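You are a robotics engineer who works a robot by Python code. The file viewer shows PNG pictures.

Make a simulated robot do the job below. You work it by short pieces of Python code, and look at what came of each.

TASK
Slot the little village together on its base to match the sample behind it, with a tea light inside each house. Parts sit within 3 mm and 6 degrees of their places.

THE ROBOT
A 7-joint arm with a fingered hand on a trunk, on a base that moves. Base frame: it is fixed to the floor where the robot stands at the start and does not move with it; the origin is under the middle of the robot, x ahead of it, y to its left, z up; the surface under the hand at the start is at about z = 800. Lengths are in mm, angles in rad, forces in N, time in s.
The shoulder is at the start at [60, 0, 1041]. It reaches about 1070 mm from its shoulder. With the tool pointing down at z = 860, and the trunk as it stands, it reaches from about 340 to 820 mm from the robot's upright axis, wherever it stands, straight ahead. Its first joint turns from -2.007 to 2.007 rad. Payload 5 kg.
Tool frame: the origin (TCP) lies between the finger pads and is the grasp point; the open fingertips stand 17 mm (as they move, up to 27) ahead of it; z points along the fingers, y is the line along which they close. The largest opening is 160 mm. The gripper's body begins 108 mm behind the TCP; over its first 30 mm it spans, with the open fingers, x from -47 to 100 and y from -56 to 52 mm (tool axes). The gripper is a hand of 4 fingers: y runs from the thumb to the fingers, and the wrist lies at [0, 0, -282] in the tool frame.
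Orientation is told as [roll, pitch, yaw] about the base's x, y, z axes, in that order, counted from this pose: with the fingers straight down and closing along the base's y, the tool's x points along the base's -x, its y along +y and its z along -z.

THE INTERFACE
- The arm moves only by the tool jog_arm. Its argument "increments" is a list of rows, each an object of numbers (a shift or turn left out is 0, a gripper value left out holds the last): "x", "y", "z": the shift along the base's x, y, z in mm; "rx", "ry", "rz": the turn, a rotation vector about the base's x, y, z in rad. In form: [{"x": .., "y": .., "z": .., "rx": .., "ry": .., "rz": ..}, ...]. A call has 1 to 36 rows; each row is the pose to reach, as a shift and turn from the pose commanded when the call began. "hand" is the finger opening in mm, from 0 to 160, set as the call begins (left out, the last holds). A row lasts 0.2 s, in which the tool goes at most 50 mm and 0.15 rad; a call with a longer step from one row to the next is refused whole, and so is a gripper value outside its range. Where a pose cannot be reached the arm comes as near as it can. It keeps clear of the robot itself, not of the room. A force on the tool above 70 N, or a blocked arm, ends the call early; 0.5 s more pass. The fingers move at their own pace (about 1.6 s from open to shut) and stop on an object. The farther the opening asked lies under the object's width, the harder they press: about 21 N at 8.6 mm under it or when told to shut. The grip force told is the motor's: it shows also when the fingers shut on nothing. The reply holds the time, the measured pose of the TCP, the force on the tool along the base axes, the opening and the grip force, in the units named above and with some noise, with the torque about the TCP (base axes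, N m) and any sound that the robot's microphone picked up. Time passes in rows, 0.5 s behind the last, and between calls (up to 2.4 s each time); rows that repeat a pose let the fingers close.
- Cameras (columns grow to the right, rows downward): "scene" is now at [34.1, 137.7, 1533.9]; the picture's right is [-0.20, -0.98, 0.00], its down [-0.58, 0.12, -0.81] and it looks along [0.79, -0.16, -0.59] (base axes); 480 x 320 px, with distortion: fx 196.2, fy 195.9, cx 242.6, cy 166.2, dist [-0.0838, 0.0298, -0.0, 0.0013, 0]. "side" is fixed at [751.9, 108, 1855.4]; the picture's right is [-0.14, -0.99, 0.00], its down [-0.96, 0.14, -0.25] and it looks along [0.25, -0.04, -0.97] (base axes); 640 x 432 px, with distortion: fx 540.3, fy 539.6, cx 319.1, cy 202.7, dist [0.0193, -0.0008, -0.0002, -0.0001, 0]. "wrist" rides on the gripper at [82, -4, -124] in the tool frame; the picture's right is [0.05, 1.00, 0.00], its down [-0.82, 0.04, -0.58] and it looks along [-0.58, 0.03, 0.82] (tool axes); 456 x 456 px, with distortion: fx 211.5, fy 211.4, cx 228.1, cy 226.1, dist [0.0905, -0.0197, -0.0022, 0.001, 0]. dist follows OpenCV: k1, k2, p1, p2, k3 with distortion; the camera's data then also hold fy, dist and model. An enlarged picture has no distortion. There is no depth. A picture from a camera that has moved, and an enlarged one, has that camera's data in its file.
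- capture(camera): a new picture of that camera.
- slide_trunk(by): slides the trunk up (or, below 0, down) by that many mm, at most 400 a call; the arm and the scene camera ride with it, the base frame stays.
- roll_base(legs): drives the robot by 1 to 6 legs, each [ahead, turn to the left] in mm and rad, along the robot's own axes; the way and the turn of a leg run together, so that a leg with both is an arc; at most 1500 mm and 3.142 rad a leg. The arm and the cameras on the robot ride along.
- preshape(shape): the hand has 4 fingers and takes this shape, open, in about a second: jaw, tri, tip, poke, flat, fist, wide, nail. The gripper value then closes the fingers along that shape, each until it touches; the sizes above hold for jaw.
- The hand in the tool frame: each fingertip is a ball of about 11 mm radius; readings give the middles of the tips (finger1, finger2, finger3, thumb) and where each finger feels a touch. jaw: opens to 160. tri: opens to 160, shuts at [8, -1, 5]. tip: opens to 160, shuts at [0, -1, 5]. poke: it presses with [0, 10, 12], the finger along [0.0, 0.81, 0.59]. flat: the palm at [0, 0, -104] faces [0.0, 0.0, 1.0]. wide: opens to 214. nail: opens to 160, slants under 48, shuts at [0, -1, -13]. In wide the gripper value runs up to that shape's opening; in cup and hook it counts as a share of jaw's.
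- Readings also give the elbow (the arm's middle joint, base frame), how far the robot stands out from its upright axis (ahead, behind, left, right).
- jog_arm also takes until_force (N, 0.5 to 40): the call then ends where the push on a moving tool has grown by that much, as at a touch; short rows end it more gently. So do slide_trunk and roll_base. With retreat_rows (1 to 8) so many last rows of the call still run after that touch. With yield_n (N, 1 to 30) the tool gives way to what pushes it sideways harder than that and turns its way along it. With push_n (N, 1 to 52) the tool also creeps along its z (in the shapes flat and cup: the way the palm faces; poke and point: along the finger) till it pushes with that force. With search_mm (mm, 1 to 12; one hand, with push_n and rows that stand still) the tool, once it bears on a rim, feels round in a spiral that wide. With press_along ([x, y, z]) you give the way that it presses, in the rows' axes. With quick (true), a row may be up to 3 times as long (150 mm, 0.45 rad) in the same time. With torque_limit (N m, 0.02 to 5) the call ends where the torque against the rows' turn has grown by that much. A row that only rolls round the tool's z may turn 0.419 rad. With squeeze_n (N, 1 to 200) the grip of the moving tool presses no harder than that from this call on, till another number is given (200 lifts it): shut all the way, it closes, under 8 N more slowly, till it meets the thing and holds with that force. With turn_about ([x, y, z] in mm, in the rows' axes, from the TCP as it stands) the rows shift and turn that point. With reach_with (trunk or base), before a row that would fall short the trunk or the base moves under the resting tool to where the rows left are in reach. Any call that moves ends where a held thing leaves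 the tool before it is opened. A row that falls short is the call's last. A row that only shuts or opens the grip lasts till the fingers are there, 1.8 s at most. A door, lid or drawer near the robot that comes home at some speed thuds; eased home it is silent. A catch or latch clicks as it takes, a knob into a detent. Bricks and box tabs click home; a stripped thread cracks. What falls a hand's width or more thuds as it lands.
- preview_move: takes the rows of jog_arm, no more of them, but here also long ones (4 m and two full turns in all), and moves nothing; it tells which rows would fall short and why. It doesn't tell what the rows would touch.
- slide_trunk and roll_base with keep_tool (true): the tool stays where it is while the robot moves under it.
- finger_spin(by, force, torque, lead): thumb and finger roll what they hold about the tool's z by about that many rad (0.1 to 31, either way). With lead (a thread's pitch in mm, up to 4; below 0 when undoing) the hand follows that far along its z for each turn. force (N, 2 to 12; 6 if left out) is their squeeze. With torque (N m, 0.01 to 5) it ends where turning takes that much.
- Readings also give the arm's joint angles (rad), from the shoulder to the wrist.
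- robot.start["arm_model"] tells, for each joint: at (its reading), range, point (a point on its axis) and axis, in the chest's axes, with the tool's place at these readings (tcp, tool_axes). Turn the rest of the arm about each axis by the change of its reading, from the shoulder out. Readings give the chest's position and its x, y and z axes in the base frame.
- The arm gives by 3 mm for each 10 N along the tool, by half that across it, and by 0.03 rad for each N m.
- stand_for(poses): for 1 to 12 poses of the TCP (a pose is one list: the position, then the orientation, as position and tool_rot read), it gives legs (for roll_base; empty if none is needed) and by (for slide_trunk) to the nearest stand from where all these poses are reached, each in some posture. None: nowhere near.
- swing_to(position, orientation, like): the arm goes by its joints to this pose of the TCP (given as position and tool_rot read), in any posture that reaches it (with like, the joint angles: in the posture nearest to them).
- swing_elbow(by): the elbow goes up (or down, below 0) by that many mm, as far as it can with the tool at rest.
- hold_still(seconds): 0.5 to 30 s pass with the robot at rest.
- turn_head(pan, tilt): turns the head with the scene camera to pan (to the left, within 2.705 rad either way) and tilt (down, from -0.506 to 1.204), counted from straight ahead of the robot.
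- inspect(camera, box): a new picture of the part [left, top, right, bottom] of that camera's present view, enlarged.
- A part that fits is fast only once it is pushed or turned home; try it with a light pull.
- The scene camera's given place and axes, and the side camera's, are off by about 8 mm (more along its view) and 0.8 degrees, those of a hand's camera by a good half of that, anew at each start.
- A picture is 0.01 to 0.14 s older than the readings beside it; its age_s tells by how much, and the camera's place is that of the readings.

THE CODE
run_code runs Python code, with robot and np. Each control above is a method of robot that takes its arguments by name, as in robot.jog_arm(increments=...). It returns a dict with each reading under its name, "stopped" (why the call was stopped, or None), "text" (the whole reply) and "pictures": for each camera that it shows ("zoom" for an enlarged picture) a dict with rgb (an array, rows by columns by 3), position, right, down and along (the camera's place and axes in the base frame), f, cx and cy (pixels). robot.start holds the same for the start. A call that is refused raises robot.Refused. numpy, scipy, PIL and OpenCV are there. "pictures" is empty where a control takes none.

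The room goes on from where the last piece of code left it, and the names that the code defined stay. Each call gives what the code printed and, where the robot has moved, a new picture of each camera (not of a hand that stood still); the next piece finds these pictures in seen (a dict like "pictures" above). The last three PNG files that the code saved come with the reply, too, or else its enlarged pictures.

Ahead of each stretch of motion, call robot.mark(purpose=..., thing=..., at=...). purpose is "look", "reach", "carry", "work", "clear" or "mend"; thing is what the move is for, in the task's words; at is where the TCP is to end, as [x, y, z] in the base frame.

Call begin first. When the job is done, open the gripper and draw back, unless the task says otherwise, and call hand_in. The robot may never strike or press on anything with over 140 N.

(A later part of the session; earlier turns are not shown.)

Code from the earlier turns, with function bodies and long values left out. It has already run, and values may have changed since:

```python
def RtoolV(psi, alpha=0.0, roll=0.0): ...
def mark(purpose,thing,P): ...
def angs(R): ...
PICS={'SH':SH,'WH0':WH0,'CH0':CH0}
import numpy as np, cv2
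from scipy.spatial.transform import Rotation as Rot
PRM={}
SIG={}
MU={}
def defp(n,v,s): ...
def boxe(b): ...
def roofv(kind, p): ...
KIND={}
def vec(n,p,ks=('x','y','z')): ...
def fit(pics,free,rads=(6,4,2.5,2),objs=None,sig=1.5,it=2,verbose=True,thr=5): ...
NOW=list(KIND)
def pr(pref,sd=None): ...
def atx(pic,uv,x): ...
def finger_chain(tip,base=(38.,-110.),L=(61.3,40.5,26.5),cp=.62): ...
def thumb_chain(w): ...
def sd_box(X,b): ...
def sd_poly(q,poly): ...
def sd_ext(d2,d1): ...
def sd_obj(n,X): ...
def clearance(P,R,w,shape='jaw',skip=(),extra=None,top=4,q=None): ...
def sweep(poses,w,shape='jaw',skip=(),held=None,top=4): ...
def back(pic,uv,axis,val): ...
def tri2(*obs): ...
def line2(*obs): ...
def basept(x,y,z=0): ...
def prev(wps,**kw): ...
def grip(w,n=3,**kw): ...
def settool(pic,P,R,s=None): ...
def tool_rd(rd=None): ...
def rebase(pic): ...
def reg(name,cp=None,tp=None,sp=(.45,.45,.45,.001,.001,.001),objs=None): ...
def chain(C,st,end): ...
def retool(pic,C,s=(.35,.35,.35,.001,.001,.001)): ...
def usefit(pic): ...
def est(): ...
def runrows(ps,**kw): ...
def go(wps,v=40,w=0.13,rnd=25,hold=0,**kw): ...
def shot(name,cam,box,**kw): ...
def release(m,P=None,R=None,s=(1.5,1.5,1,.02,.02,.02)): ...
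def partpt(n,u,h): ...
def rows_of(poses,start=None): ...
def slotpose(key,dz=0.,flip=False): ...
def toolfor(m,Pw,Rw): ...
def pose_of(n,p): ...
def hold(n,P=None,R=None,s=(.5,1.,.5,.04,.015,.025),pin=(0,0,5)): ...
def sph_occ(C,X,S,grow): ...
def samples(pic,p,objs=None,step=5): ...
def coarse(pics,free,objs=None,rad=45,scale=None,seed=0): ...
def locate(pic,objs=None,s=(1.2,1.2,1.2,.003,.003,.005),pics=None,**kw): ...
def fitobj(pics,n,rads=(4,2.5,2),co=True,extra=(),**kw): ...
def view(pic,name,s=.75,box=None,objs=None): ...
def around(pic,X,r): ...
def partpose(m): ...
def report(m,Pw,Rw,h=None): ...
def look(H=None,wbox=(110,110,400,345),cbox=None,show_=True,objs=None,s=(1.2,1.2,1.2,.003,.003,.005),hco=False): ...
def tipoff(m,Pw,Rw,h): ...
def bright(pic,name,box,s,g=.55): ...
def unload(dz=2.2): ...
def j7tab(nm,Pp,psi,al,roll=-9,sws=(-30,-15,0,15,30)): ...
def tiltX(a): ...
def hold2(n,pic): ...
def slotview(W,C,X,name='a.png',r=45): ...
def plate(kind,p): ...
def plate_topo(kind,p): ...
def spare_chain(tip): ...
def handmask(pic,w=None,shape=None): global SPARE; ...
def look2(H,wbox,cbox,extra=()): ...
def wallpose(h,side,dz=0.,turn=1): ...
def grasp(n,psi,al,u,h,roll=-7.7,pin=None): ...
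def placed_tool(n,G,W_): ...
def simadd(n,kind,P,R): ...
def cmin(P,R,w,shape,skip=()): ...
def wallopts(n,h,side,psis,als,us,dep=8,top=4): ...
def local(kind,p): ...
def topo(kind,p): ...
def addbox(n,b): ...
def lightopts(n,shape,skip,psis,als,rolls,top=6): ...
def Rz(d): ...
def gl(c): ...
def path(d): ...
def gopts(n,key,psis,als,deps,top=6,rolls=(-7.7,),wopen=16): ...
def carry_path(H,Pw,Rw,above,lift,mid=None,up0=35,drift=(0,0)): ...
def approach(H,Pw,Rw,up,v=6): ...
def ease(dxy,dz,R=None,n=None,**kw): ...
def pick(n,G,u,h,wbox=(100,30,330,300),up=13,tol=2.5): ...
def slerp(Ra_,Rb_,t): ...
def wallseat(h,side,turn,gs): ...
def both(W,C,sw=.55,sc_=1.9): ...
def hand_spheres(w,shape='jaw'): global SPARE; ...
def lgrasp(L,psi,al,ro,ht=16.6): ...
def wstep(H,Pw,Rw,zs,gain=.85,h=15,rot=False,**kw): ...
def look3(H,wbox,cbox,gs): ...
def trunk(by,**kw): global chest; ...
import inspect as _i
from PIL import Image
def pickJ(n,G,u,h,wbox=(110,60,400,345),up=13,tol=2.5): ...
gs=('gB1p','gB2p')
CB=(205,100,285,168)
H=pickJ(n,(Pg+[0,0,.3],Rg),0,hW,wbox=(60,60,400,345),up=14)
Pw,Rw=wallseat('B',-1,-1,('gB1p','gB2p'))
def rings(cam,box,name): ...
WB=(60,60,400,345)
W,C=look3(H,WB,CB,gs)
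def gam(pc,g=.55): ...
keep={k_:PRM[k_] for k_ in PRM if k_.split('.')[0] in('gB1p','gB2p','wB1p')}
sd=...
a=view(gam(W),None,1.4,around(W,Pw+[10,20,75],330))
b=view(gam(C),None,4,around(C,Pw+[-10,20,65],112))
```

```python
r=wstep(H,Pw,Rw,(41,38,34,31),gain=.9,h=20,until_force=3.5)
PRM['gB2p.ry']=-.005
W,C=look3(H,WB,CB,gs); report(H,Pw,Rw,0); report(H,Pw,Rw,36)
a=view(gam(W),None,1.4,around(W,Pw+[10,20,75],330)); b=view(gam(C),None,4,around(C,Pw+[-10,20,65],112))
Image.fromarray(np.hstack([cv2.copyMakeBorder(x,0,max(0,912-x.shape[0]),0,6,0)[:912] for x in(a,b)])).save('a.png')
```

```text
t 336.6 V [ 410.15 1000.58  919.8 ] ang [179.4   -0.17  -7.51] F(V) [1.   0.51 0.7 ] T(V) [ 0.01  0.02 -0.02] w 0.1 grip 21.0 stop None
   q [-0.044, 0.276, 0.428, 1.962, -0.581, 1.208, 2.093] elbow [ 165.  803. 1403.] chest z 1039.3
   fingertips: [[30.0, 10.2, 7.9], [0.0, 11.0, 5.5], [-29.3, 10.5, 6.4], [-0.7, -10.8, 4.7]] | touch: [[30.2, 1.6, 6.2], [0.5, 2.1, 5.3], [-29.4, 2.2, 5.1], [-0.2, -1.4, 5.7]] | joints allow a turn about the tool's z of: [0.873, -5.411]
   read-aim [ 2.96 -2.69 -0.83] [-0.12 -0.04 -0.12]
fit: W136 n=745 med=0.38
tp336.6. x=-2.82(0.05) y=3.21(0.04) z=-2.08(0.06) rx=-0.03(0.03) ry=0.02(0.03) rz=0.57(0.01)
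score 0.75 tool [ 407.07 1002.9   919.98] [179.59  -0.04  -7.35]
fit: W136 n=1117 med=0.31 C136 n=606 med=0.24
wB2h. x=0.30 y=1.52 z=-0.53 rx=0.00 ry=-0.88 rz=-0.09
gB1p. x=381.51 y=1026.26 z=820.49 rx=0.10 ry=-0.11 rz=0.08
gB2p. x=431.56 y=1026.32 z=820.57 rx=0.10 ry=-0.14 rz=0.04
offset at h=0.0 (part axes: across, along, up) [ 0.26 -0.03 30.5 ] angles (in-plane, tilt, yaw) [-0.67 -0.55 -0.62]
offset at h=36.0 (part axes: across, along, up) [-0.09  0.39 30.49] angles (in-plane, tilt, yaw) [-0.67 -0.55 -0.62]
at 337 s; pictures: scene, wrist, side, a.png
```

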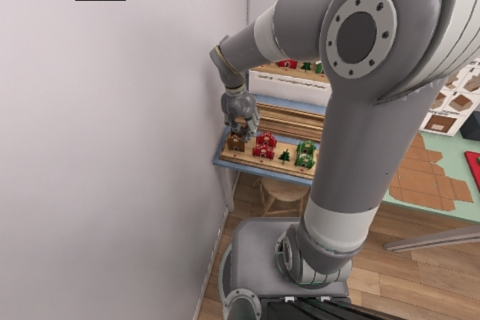

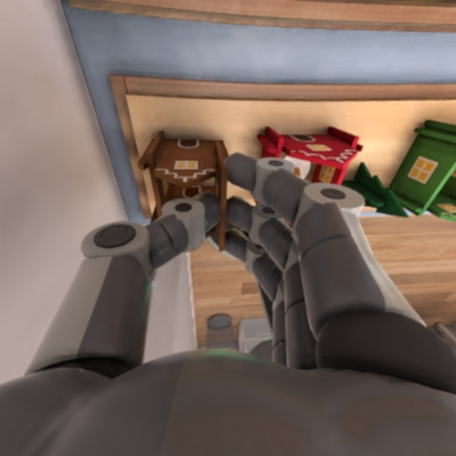

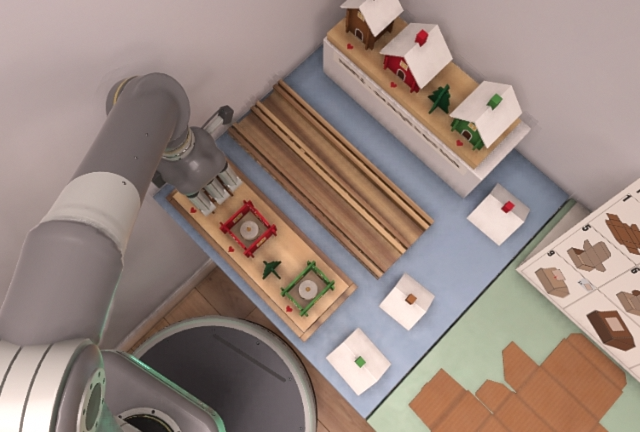

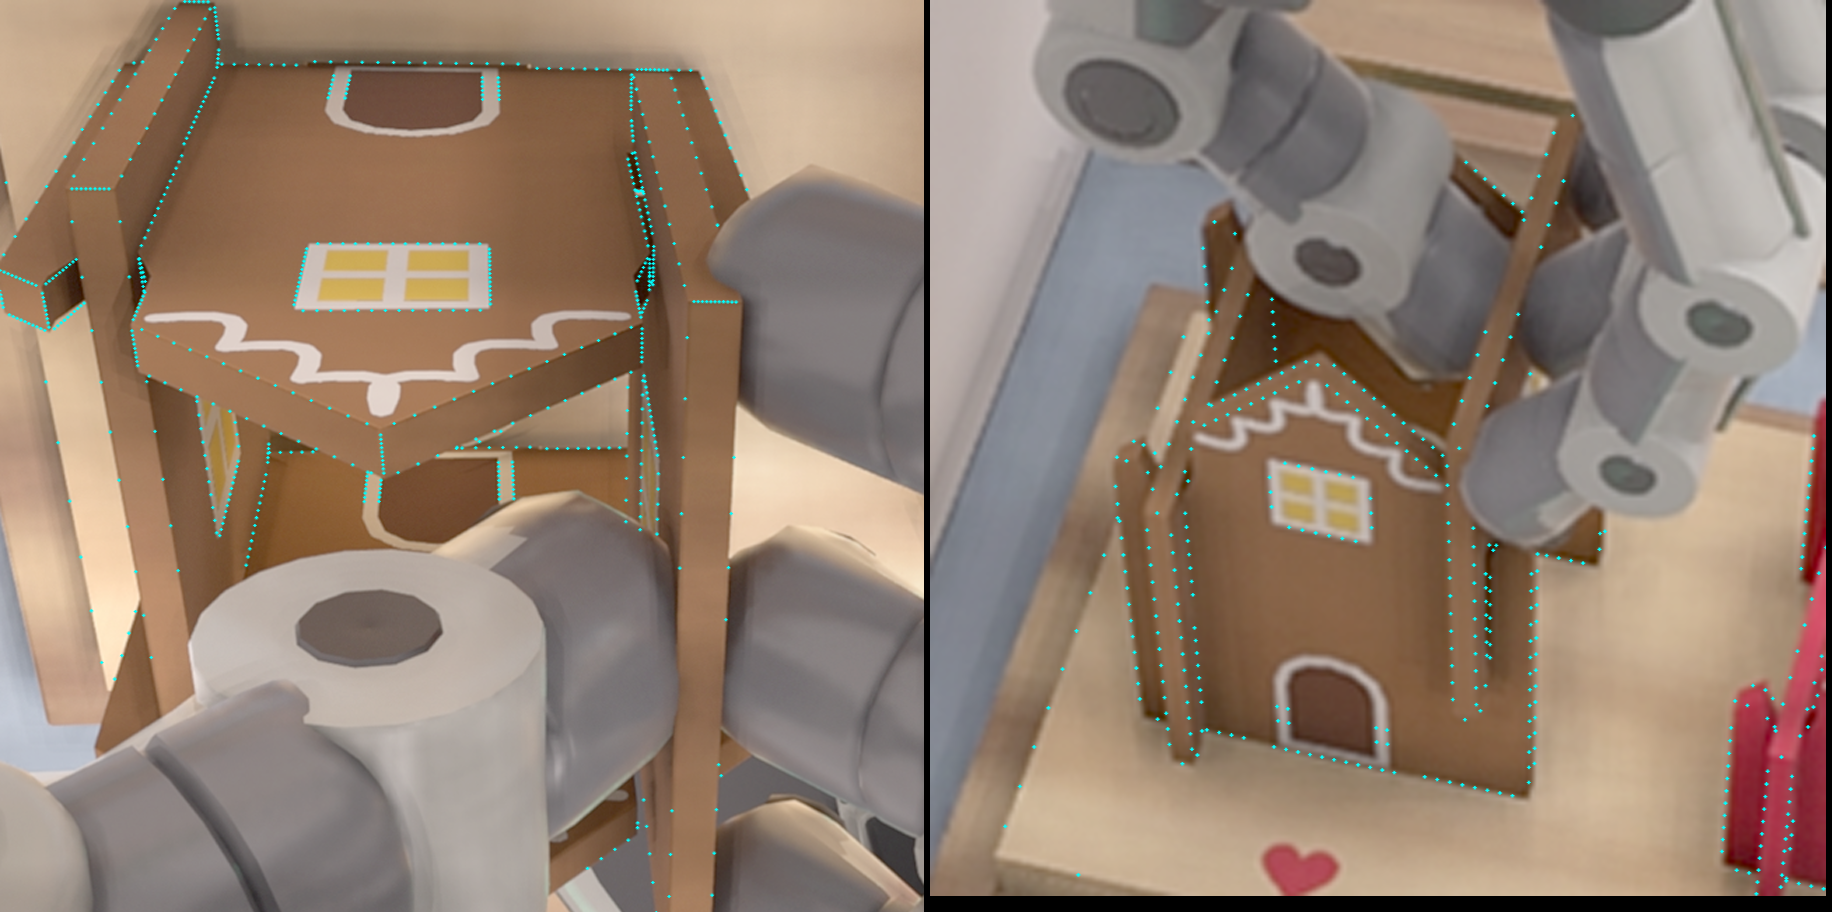

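```python
P,R=est()
print([ (dz,clearance(P-[0,0,dz],R,2,'jaw',top=1)[0]) for dz in(10,12,13)])
r=ease([0,0],11.8,n=4,until_force=3)
print(clearance(*est(),2,'jaw',top=3), partpose(H)[0]-Pw)
assert partpose(H)[0][2]-Pw[2]<23
release(H,Pw,Rw,s=(.6,.6,6,.015,.015,.01)); P,R=est()
mark('clear','brown side wall',P+[0,-2,32])
r=runrows([(P+[0,y_,z],R) for y_,z in((0,.2),(0,.8),(0,3),(-.3,10),(-1,22),(-2,32))],hand=15)
pcs=look(None,wbox=WB,cbox=CB,objs=[m for m in NOW if m!='wB2p']); W,C=pcs
sd=fit(pcs,['wB2p.','wB1p.','gB1p.','gB2p.',W['tp']+'.'],rads=(5,3,2,1.5)); usefit(W); pr(['wB2p.','wB1p.','gB1p.','gB2p.'],sd); both(W,C,.45,1.8)
```

```text
[(10, (1.6, 'gB1p', 'f-30.2')), (12, (-0.1, 'gB1p', 'f-30.2')), (13, (-0.8, 'gB1p', 'f-30.2'))]
t 337.8 V [ 408.5  1001.55  909.3 ] ang [179.4   -0.17  -7.51] F(V) [-0.5 -0.5  0.3] T(V) [-0.03  0.02  0.02] w 0.1 grip 21.1 stop None
   q [-0.049, 0.293, 0.424, 1.972, -0.583, 1.176, 2.114] elbow [ 170.  804. 1402.] chest z 1039.3
   fingertips: [[30.0, 10.2, 7.9], [0.0, 11.0, 5.5], [-29.3, 10.5, 6.4], [-0.7, -10.8, 4.7]] | touch: [[30.0, 2.2, 6.4], [-0.8, 2.7, 4.9], [-29.8, 2.9, 7.3], [0.3, -2.2, 6.5]] | joints allow a turn about the tool's z of: [0.873, -5.411]
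   read-aim [ 2.2  -2.02  0.79] [-0.14 -0.1  -0.1 ]
[(0.1, 'gB1p', 'f-30.2'), (0.6, 'gB2p', 'f+30.2'), (22.5, 'wB1p', 'th.2')] [-0.02 -0.26 18.7 ]
t 340.3 V [408.96 997.97 940.3 ] ang [179.4   -0.29  -7.45] F(V) [-0.18  0.26  1.4 ] T(V) [-0.02 -0.03  0.01] w 14.8 grip 0.0 stop None
   q [-0.04, 0.243, 0.424, 1.943, -0.576, 1.26, 2.051] elbow [ 154.  798. 1406.] chest z 1039.2
   fingertips: [[30.3, 18.2, 6.8], [-0.3, 18.6, 6.0], [-29.7, 18.9, 6.8], [0.3, -20.0, 4.3]] | joints allow a turn about the tool's z of: [1.047, -5.411]
   read-aim [ 2.37 -2.89  0.08] [-0.06 -0.16 -0.21]
fit: W137 n=1049 med=0.46
tp340.3. x=-3.23(0.05) y=3.51(0.04) z=-1.53(0.07) rx=0.13(0.03) ry=-0.17(0.03) rz=0.60(0.01)
score 0.71 tool [ 406.66 1001.21  940.74] [179.62  -0.23  -7.19]
fit: C137 n=659 med=0.28
fit: W137 n=1121 med=0.28 C137 n=645 med=0.23
wB2p. x=406.89(0.42) y=1001.13(0.12) z=819.58(0.60) rx=-0.13(0.47) ry=0.06(0.11) rz=-89.85(0.10)
wB1p. x=406.53(0.18) y=1051.27(0.11) z=820.02(0.68) rx=0.04(0.16) ry=-0.01(0.11) rz=89.98(0.11)
gB1p. x=381.34(0.25) y=1026.51(0.09) z=820.50(0.24) rx=0.05(0.11) ry=0.09(0.23) rz=0.56(0.36)
gB2p. x=431.77(0.09) y=1026.48(0.08) z=820.54(0.19) rx=0.06(0.07) ry=-0.10(0.07) rz=0.62(0.08)
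at 340 s; pictures: scene, wrist, side, a.png
```

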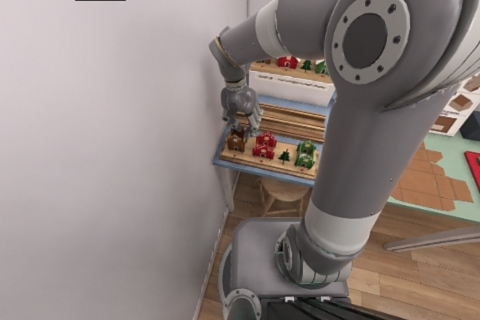

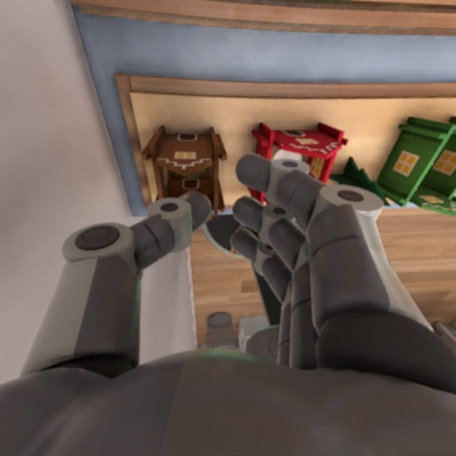

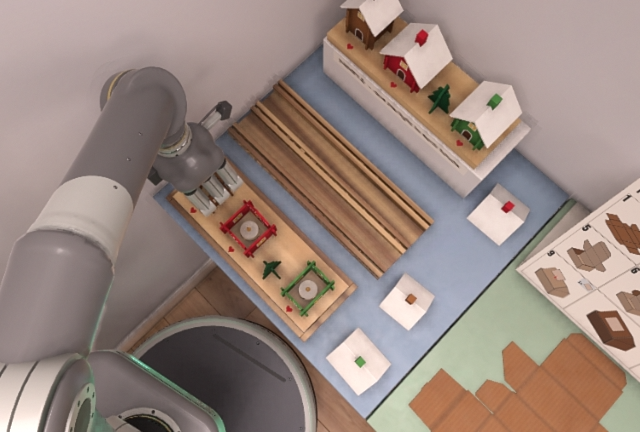

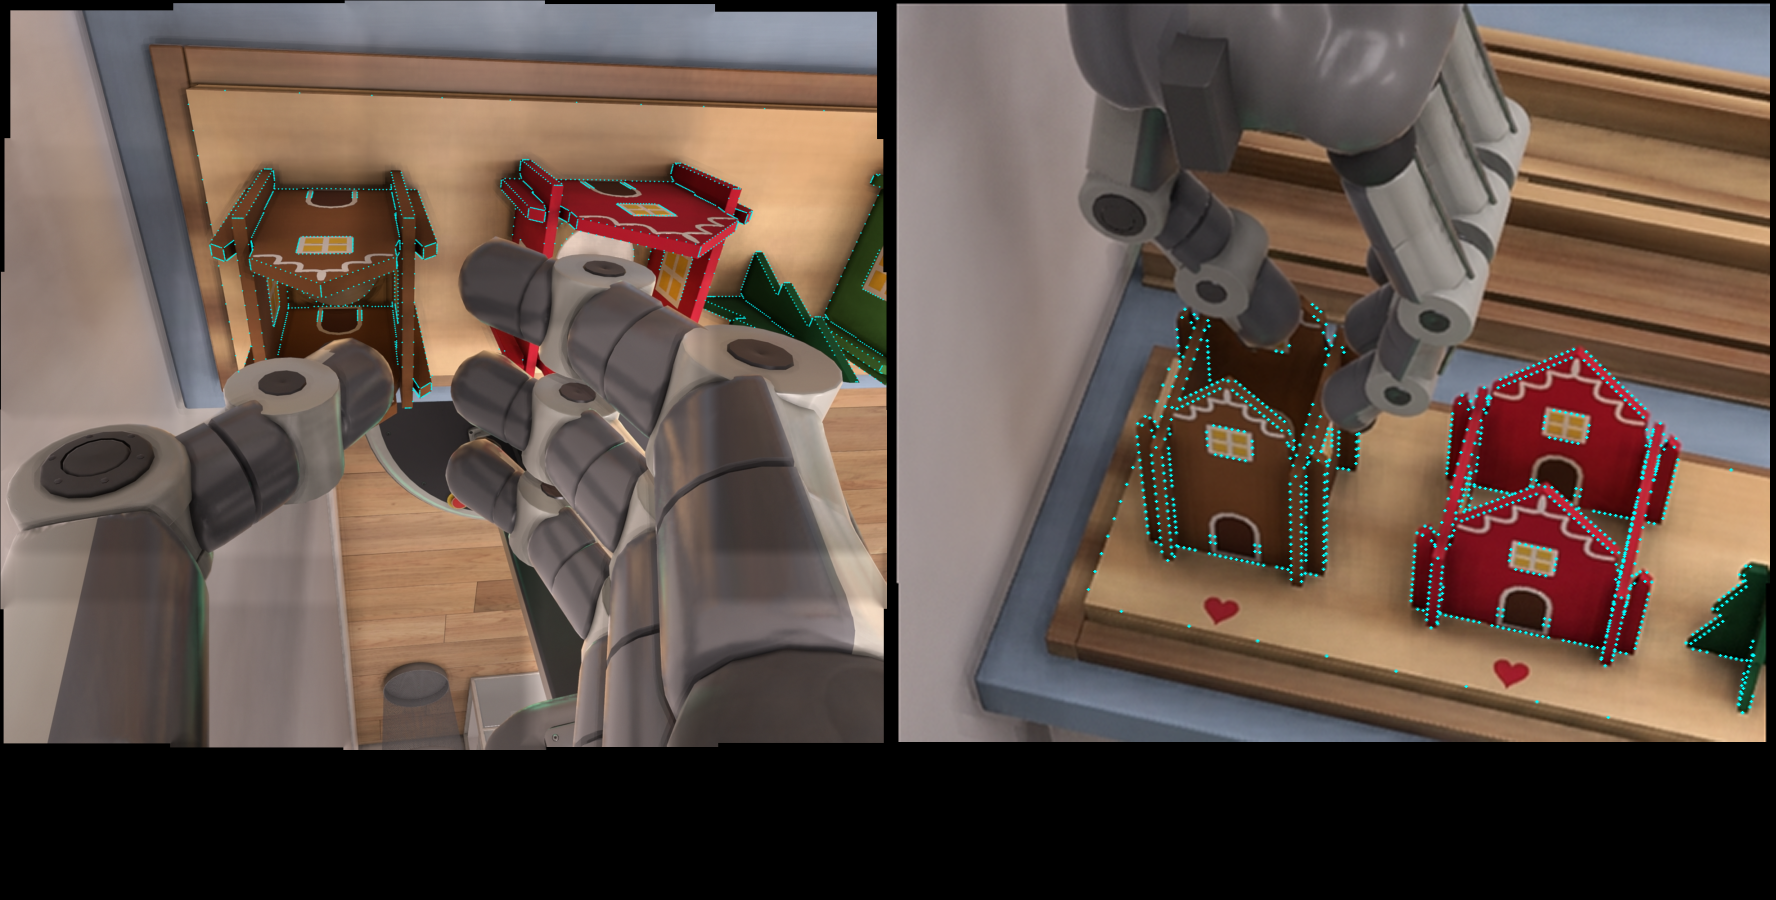

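```python
import re
print({k_:round(v,3) for k_,v in PRM.items() if re.match(r'(r[GBR]|R[GBR]|roof|ch|s[GBR]|sr|sb)',k_)})
print(KIND)
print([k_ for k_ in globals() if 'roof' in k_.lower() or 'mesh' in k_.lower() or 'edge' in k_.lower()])
print(sorted(set(k_.split('.')[0] for k_ in PRM if not k_.startswith('tp'))))
z=robot.inspect(camera='side',box=[310,0,540,200])['pictures']['zoom']; Image.fromarray(z['rgb']).save('a.png')
z=robot.inspect(camera='side',box=[315,175,540,405])['pictures']['zoom']; Image.fromarray(z['rgb']).save('b.png')
z=robot.inspect(camera='scene',box=[245,20,345,90])['pictures']['zoom']; Image.fromarray(z['rgb']).save('c.png')
```

```text
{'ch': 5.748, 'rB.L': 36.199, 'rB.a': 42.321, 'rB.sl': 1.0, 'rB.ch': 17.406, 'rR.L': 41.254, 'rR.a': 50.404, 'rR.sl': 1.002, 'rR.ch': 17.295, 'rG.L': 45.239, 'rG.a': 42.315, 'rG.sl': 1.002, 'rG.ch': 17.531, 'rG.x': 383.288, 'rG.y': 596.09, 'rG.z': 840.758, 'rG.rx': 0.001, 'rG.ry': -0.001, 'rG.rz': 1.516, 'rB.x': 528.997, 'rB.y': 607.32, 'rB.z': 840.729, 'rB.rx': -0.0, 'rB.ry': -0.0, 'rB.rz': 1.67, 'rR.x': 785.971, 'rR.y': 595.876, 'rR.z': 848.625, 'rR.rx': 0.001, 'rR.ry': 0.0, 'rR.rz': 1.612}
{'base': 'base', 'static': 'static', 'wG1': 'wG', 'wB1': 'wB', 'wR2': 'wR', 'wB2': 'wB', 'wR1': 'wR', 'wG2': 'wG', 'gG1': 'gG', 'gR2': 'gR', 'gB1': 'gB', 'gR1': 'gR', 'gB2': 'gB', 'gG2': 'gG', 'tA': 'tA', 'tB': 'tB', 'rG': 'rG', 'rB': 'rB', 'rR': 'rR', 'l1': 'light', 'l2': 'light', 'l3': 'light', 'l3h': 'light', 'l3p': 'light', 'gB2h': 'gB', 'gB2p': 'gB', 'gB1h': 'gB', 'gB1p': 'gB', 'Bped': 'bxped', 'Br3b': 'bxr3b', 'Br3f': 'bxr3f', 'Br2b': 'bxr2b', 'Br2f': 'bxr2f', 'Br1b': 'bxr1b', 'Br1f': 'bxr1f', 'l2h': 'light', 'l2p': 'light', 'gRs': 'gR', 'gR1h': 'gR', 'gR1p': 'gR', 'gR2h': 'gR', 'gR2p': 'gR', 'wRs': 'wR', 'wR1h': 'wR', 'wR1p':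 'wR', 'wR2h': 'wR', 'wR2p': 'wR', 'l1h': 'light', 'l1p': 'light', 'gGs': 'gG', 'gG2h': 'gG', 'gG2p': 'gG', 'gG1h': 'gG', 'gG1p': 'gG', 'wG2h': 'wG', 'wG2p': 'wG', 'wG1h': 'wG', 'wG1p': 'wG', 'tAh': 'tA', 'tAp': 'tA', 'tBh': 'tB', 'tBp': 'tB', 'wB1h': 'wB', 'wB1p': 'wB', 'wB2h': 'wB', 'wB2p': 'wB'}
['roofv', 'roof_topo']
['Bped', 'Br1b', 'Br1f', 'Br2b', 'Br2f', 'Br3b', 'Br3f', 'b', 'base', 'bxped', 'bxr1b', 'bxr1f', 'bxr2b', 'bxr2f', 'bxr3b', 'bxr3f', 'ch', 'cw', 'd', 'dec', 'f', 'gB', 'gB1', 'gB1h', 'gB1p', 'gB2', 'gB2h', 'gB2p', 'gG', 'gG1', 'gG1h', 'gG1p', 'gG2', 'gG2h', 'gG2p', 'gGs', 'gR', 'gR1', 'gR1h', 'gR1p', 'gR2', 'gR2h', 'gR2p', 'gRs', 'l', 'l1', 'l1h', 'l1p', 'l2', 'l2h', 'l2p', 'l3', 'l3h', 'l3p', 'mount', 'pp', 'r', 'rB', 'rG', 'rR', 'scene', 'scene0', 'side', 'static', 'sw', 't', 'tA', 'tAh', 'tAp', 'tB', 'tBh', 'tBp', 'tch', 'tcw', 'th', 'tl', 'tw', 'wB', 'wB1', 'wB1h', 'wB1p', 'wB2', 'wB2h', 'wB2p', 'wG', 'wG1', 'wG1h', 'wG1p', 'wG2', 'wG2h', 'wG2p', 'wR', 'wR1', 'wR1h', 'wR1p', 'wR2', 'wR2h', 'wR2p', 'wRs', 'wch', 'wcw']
at 340 s; pictures: a.png, b.png, c.png
```

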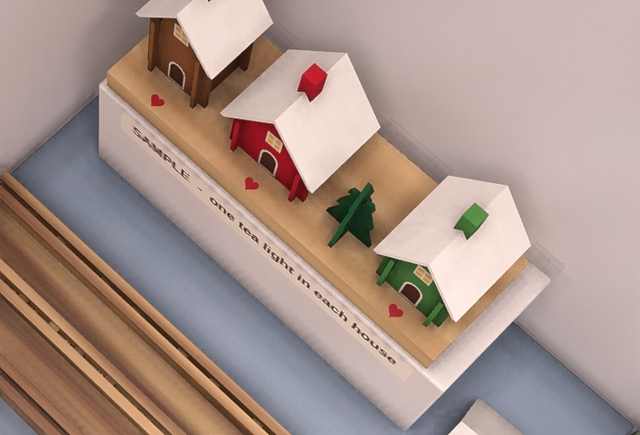

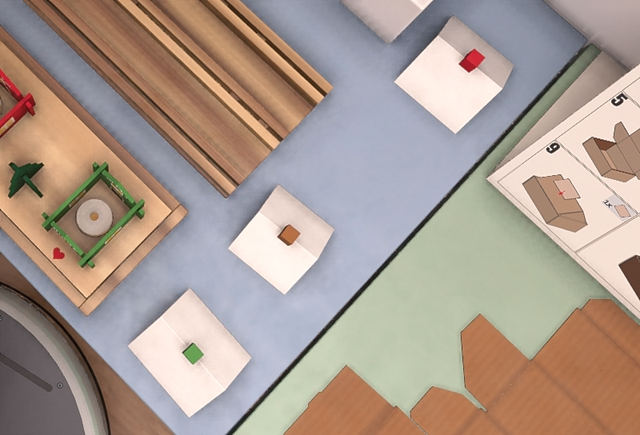

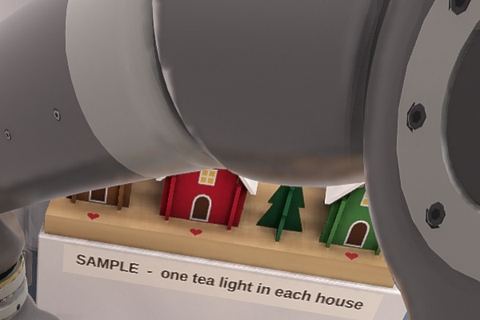

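```python
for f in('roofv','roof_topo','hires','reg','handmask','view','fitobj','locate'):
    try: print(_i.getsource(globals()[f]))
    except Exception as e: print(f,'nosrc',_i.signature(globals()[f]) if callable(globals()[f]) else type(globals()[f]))
print({k_:round(v,3) for k_,v in PRM.items() if k_.startswith('r.') or k_ in('cw','th') or k_.startswith('side') or k_.startswith('scene')})
print(np.round(roofv('rB',PRM),1) if True else '')
print([ (k_,p.get('cam')) for k_,p in PICS.items() if not re.match(r'[WC]\d+$',k_)])
```

```text
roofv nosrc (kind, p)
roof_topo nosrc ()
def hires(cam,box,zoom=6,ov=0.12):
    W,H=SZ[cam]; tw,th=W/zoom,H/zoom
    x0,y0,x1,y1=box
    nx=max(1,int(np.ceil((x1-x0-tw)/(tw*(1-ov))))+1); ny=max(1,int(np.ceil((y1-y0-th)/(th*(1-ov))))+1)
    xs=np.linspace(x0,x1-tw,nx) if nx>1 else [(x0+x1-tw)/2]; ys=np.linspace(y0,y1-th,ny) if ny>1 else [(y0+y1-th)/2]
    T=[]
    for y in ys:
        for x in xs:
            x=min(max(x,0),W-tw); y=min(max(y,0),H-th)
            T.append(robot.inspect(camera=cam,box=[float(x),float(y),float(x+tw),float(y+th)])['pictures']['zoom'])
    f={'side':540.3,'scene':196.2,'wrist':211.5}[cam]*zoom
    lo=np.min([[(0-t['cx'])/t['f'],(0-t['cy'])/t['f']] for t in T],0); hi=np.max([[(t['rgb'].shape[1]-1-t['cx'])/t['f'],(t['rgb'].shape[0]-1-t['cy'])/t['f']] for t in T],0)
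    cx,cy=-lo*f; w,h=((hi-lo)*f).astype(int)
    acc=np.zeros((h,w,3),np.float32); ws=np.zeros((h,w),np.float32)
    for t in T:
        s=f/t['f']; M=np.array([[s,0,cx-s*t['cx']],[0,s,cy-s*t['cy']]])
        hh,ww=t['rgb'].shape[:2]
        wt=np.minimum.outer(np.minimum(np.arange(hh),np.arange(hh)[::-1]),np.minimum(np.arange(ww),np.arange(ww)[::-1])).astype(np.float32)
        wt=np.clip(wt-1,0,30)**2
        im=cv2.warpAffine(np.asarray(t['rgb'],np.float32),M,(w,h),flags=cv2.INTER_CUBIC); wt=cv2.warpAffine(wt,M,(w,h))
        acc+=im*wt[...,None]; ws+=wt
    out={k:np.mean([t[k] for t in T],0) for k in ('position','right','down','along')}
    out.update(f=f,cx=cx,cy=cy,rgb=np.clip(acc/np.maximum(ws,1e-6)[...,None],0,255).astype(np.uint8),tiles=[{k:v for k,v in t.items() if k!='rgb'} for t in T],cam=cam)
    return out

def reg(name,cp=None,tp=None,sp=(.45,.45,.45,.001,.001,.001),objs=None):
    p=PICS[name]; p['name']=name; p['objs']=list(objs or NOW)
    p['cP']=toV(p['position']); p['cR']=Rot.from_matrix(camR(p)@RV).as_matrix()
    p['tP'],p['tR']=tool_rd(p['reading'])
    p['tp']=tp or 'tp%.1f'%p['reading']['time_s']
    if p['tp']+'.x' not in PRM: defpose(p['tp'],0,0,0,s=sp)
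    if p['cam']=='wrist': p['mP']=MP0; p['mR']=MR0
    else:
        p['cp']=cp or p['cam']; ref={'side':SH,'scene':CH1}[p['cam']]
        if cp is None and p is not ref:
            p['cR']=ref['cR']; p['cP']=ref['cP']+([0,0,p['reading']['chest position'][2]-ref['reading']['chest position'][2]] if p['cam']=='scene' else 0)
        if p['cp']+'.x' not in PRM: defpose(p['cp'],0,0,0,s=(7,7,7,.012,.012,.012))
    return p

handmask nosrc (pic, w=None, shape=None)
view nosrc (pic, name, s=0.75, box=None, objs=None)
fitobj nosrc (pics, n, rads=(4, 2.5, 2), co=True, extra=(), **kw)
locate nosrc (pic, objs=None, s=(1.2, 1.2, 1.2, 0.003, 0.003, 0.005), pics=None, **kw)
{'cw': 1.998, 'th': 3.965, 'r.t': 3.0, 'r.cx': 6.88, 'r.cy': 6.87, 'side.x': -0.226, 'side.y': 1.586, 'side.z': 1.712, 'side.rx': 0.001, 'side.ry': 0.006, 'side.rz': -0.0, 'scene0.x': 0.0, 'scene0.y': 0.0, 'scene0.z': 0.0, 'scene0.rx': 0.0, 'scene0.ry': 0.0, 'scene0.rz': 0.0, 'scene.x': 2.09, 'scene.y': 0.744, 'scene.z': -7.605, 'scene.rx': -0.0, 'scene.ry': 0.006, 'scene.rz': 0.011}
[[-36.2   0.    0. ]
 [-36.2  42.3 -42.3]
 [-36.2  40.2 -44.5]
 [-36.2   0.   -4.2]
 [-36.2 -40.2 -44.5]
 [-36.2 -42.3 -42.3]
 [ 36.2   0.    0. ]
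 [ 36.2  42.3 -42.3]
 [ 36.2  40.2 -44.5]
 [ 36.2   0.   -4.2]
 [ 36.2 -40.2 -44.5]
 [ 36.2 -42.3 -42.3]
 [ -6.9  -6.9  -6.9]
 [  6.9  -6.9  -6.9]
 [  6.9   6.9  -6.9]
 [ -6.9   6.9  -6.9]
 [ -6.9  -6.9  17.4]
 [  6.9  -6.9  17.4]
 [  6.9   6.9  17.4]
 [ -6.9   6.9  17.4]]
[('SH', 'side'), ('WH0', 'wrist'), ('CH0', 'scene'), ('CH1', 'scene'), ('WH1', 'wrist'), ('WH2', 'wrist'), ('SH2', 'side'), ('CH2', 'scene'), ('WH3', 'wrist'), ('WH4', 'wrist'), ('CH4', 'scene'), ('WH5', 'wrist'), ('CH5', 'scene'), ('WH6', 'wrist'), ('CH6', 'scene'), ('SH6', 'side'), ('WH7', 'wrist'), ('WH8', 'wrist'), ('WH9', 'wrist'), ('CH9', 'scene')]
at 340 s; pictures: none, as the robot has not moved
```

```python
NOW0=list(NOW)
S1=shot('S140','side',[318,0,535,190])
print([ (k_,PICS[k_]['rgb'].shape) for k_ in('SH','CH1','CH0','SH2','CH2')])
def addobj(n,kind,P,R,s):
    KIND[n]=kind
    for k_,v,ss in zip(('x','y','z','rx','ry','rz'),np.r_[P,Rot.from_matrix(R).as_euler('xyz')],s): defp(n+'.'+k_,v,ss)
smp=[]
for h,dy,hs,pk in(('B',135.6,25.1,103.8),('R',25.1,30.2,88.3),('G',-135.6,34.3,84.)):
    addobj('smg'+h,'g'+h,[825-hs,874.5+dy,950],np.eye(3),(6,6,6,.004,.004,.01)); addobj('smr'+h,'r'+h,[825,874.5+dy,950+pk+4.3],np.eye(3),(6,6,6,.004,.004,.01)); smp+=['smg'+h,'smr'+h]
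S1['objs']=list(smp)
Q=dict(PICS['CH1']); Q['objs']=list(smp)
view(S1,'a.png',.9,objs=smp); view(Q,'b.png',1.6,around(Q,np.array([820,875,1000]),330),objs=smp)
```

```text
[('SH', (2399, 2392, 3)), ('CH1', (1102, 1230, 3)), ('CH0', (747, 827, 3)), ('SH2', (780, 715, 3)), ('CH2', (613, 531, 3))]
at 340 s; pictures: a.png, b.png
```

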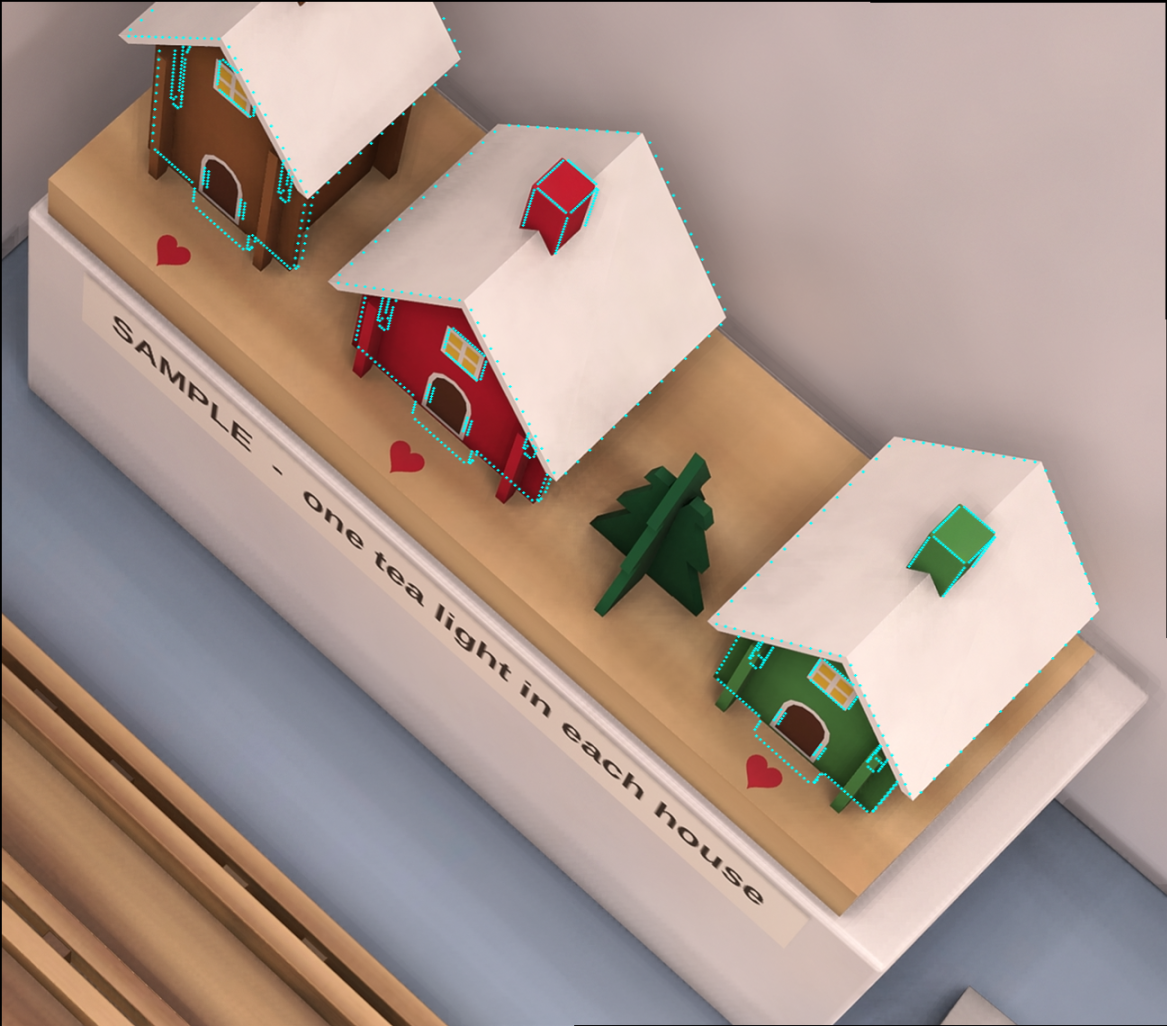

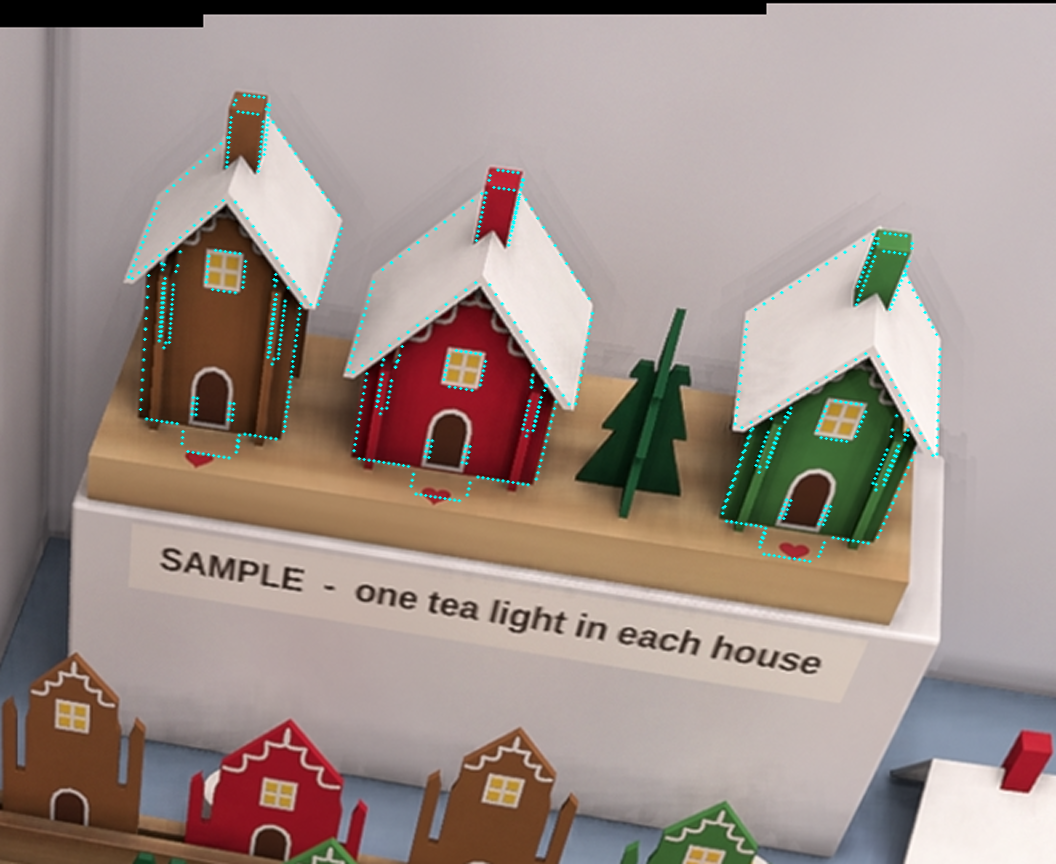

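```python
sd=fit([S1,Q],[m+'.' for m in smp],rads=(5,3,2,1.5),objs=smp); pr([m+'.' for m in smp],sd)
for h,hs in(('B',25.1),('R',30.2),('G',34.3)): print(h,vec('smr'+h,PRM)-vec('smg'+h,PRM)-[hs,0,PRM['g'+h+'.pk']])
print(NOW==NOW0)
def roofpose(h,dz=0.,flip=False):
    Rb=pose_of('base',PRM)[1]
    return basept(PRM['b.hx'],PRM['b.y'+h],PRM['g'+h+'.pk']+4.3+dz),Rb@(Rz(180) if flip else np.eye(3))
def rgrasp(n,psi,al,h=11.5,roll=0.,pin=(0,-.6,5.)):
    P,R=pose_of(n,PRM); yaw=np.degrees(np.arctan2(R[1,0],R[0,0]))-90
    Rg=Rz(yaw)@RtoolV(psi,al,roll); return P+[0,0,h]-Rg@np.array(pin),Rg
for h in'BRG':
    n='r'+h
    for psi in(-90,-270,0,-180):
        G=rgrasp(n,psi,0,12,-4)
        o=[clearance(*G,34,'jaw',skip=(n,),top=1)[0],clearance(*G,12,'jaw',top=1)[0]]
        for fl in(False,True):
            T=placed_tool(n,G,roofpose(h,0,fl)); o.append((round(angs(T[1])[0]),clearance(*T,30,'jaw',skip=(n,),top=1)[0]))
        print(n,psi,G[0],o)
```

```text
fit: S140 n=583 med=0.18 CH1 n=589 med=0.39
smgB. x=799.17(0.27) y=1011.19(0.20) z=950.57(0.36) rx=-0.04(0.16) ry=0.09(0.17) rz=0.24(0.26)
smrB. x=823.71(0.24) y=1010.93(0.20) z=1059.54(0.27) rx=-0.01(0.18) ry=-0.03(0.17) rz=0.15(0.24)
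smgR. x=793.74(0.23) y=900.20(0.14) z=950.68(0.40) rx=-0.04(0.17) ry=0.21(0.15) rz=0.09(0.21)
smrR. x=823.82(0.16) y=900.18(0.09) z=1043.70(0.24) rx=0.08(0.09) ry=-0.04(0.11) rz=0.19(0.13)
smgG. x=789.94(0.23) y=739.25(0.09) z=951.03(0.41) rx=-0.01(0.15) ry=0.06(0.13) rz=0.17(0.24)
smrG. x=824.23(0.16) y=739.39(0.07) z=1039.76(0.24) rx=0.03(0.11) ry=-0.09(0.10) rz=0.18(0.12)
B [-0.55 -0.26  5.18]
R [-0.12 -0.01  4.7 ]
G [-0.01  0.14  4.64]
True
rB -90 [529.25 607.34 857.76] [(39.4, 'table', 'th.2'), (-3.6, 'rB', 'th.2'), (-180, (11.7, 'wall', 'th.0')), (0, (19.7, 'gB1p', 'f+30.2'))]
rB -270 [528.75 607.29 857.76] [(39.4, 'table', 'th.2'), (-3.6, 'rB', 'th.2'), (0, (19.7, 'gB1p', 'f+30.2')), (-180, (11.6, 'wall', 'th.0'))]
rB 0 [528.97 607.57 857.76] [(39.4, 'table', 'th.2'), (-3.6, 'rB', 'th.2'), (-90, (-19.7, 'wall', 'cam')), (90, (2.2, 'gB2p', 'th.2'))]
rB -180 [529.02 607.07 857.76] [(39.2, 'rail1', 'th.2'), (-3.6, 'rB', 'th.2'), (90, (2.2, 'gB2p', 'th.2')), (-90, (-19.8, 'wall', 'cam'))]
rR -90 [786.22 595.89 865.65] [(-8.7, 'sG', 'cam'), (-8.7, 'sG', 'cam'), (-180, (19.6, 'gR1p', 'f+30.2')), (0, (20.1, 'gR2p', 'f+30.2'))]
rR -270 [785.72 595.87 865.65] [(30.3, 'ped', 'f-30.2'), (-3.6, 'rR', 'th.2'), (0, (20.1, 'gR2p', 'f+30.2')), (-180, (19.6, 'gR1p', 'f+30.2'))]
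rR 0 [785.96 596.13 865.65] [(0.9, 'ped', 'f-30.j1'), (-3.6, 'rR', 'th.2'), (-90, (2.7, 'gR2p', 'th.2')), (90, (2.9, 'gR1p', 'th.2'))]
rR -180 [785.98 595.63 865.65] [(-9.3, 'ped', 'th.j1'), (-3.6, 'rR', 'th.2'), (90, (2.9, 'gR1p', 'th.2')), (-90, (2.7, 'gR2p', 'th.2'))]
rG -90 [383.54 596.08 857.79] [(39.5, 'table', 'th.2'), (-3.6, 'rG', 'th.2'), (-180, (19.7, 'gG1p', 'f-30.2')), (0, (20.3, 'gG1p', 'f+30.2'))]
rG -270 [383.04 596.1  857.79] [(39.5, 'table', 'th.2'), (-3.6, 'rG', 'th.2'), (0, (20.3, 'gG1p', 'f+30.2')), (-180, (19.7, 'gG1p', 'f-30.2'))]
rG 0 [383.3  596.34 857.79] [(39.5, 'table', 'th.2'), (-3.6, 'rG', 'th.2'), (-90, (3.6, 'gG1p', 'th.2')), (90, (3.9, 'gG2p', 'th.2'))]
rG -180 [383.27 595.84 857.79] [(39.5, 'table', 'th.2'), (-3.6, 'rG', 'th.2'), (90, (3.9, 'gG2p', 'th.2')), (-90, (3.6, 'gG1p', 'th.2'))]
at 340 s; pictures: none, as the robot has not moved
```

```python
S2=shot('S141','side',[440,150,640,330])
Image.fromarray(S2['rgb']).save('a.png'); print(S2['rgb'].shape)
C2=shot('C141','scene',[320,30,420,140]); 
Image.fromarray(PICS['CH1']['rgb']).save('b.png'); Image.fromarray(C2['rgb']).save('c.png')
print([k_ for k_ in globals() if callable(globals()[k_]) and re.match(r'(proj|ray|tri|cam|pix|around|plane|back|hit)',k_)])
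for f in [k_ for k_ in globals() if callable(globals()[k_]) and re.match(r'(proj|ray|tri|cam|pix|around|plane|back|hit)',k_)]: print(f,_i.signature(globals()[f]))
```

```text
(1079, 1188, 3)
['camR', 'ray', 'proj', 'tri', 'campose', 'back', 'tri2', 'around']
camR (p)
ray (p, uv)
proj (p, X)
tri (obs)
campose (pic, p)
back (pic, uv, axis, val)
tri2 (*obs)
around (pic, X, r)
at 340 s; pictures: a.png, b.png, c.png
```

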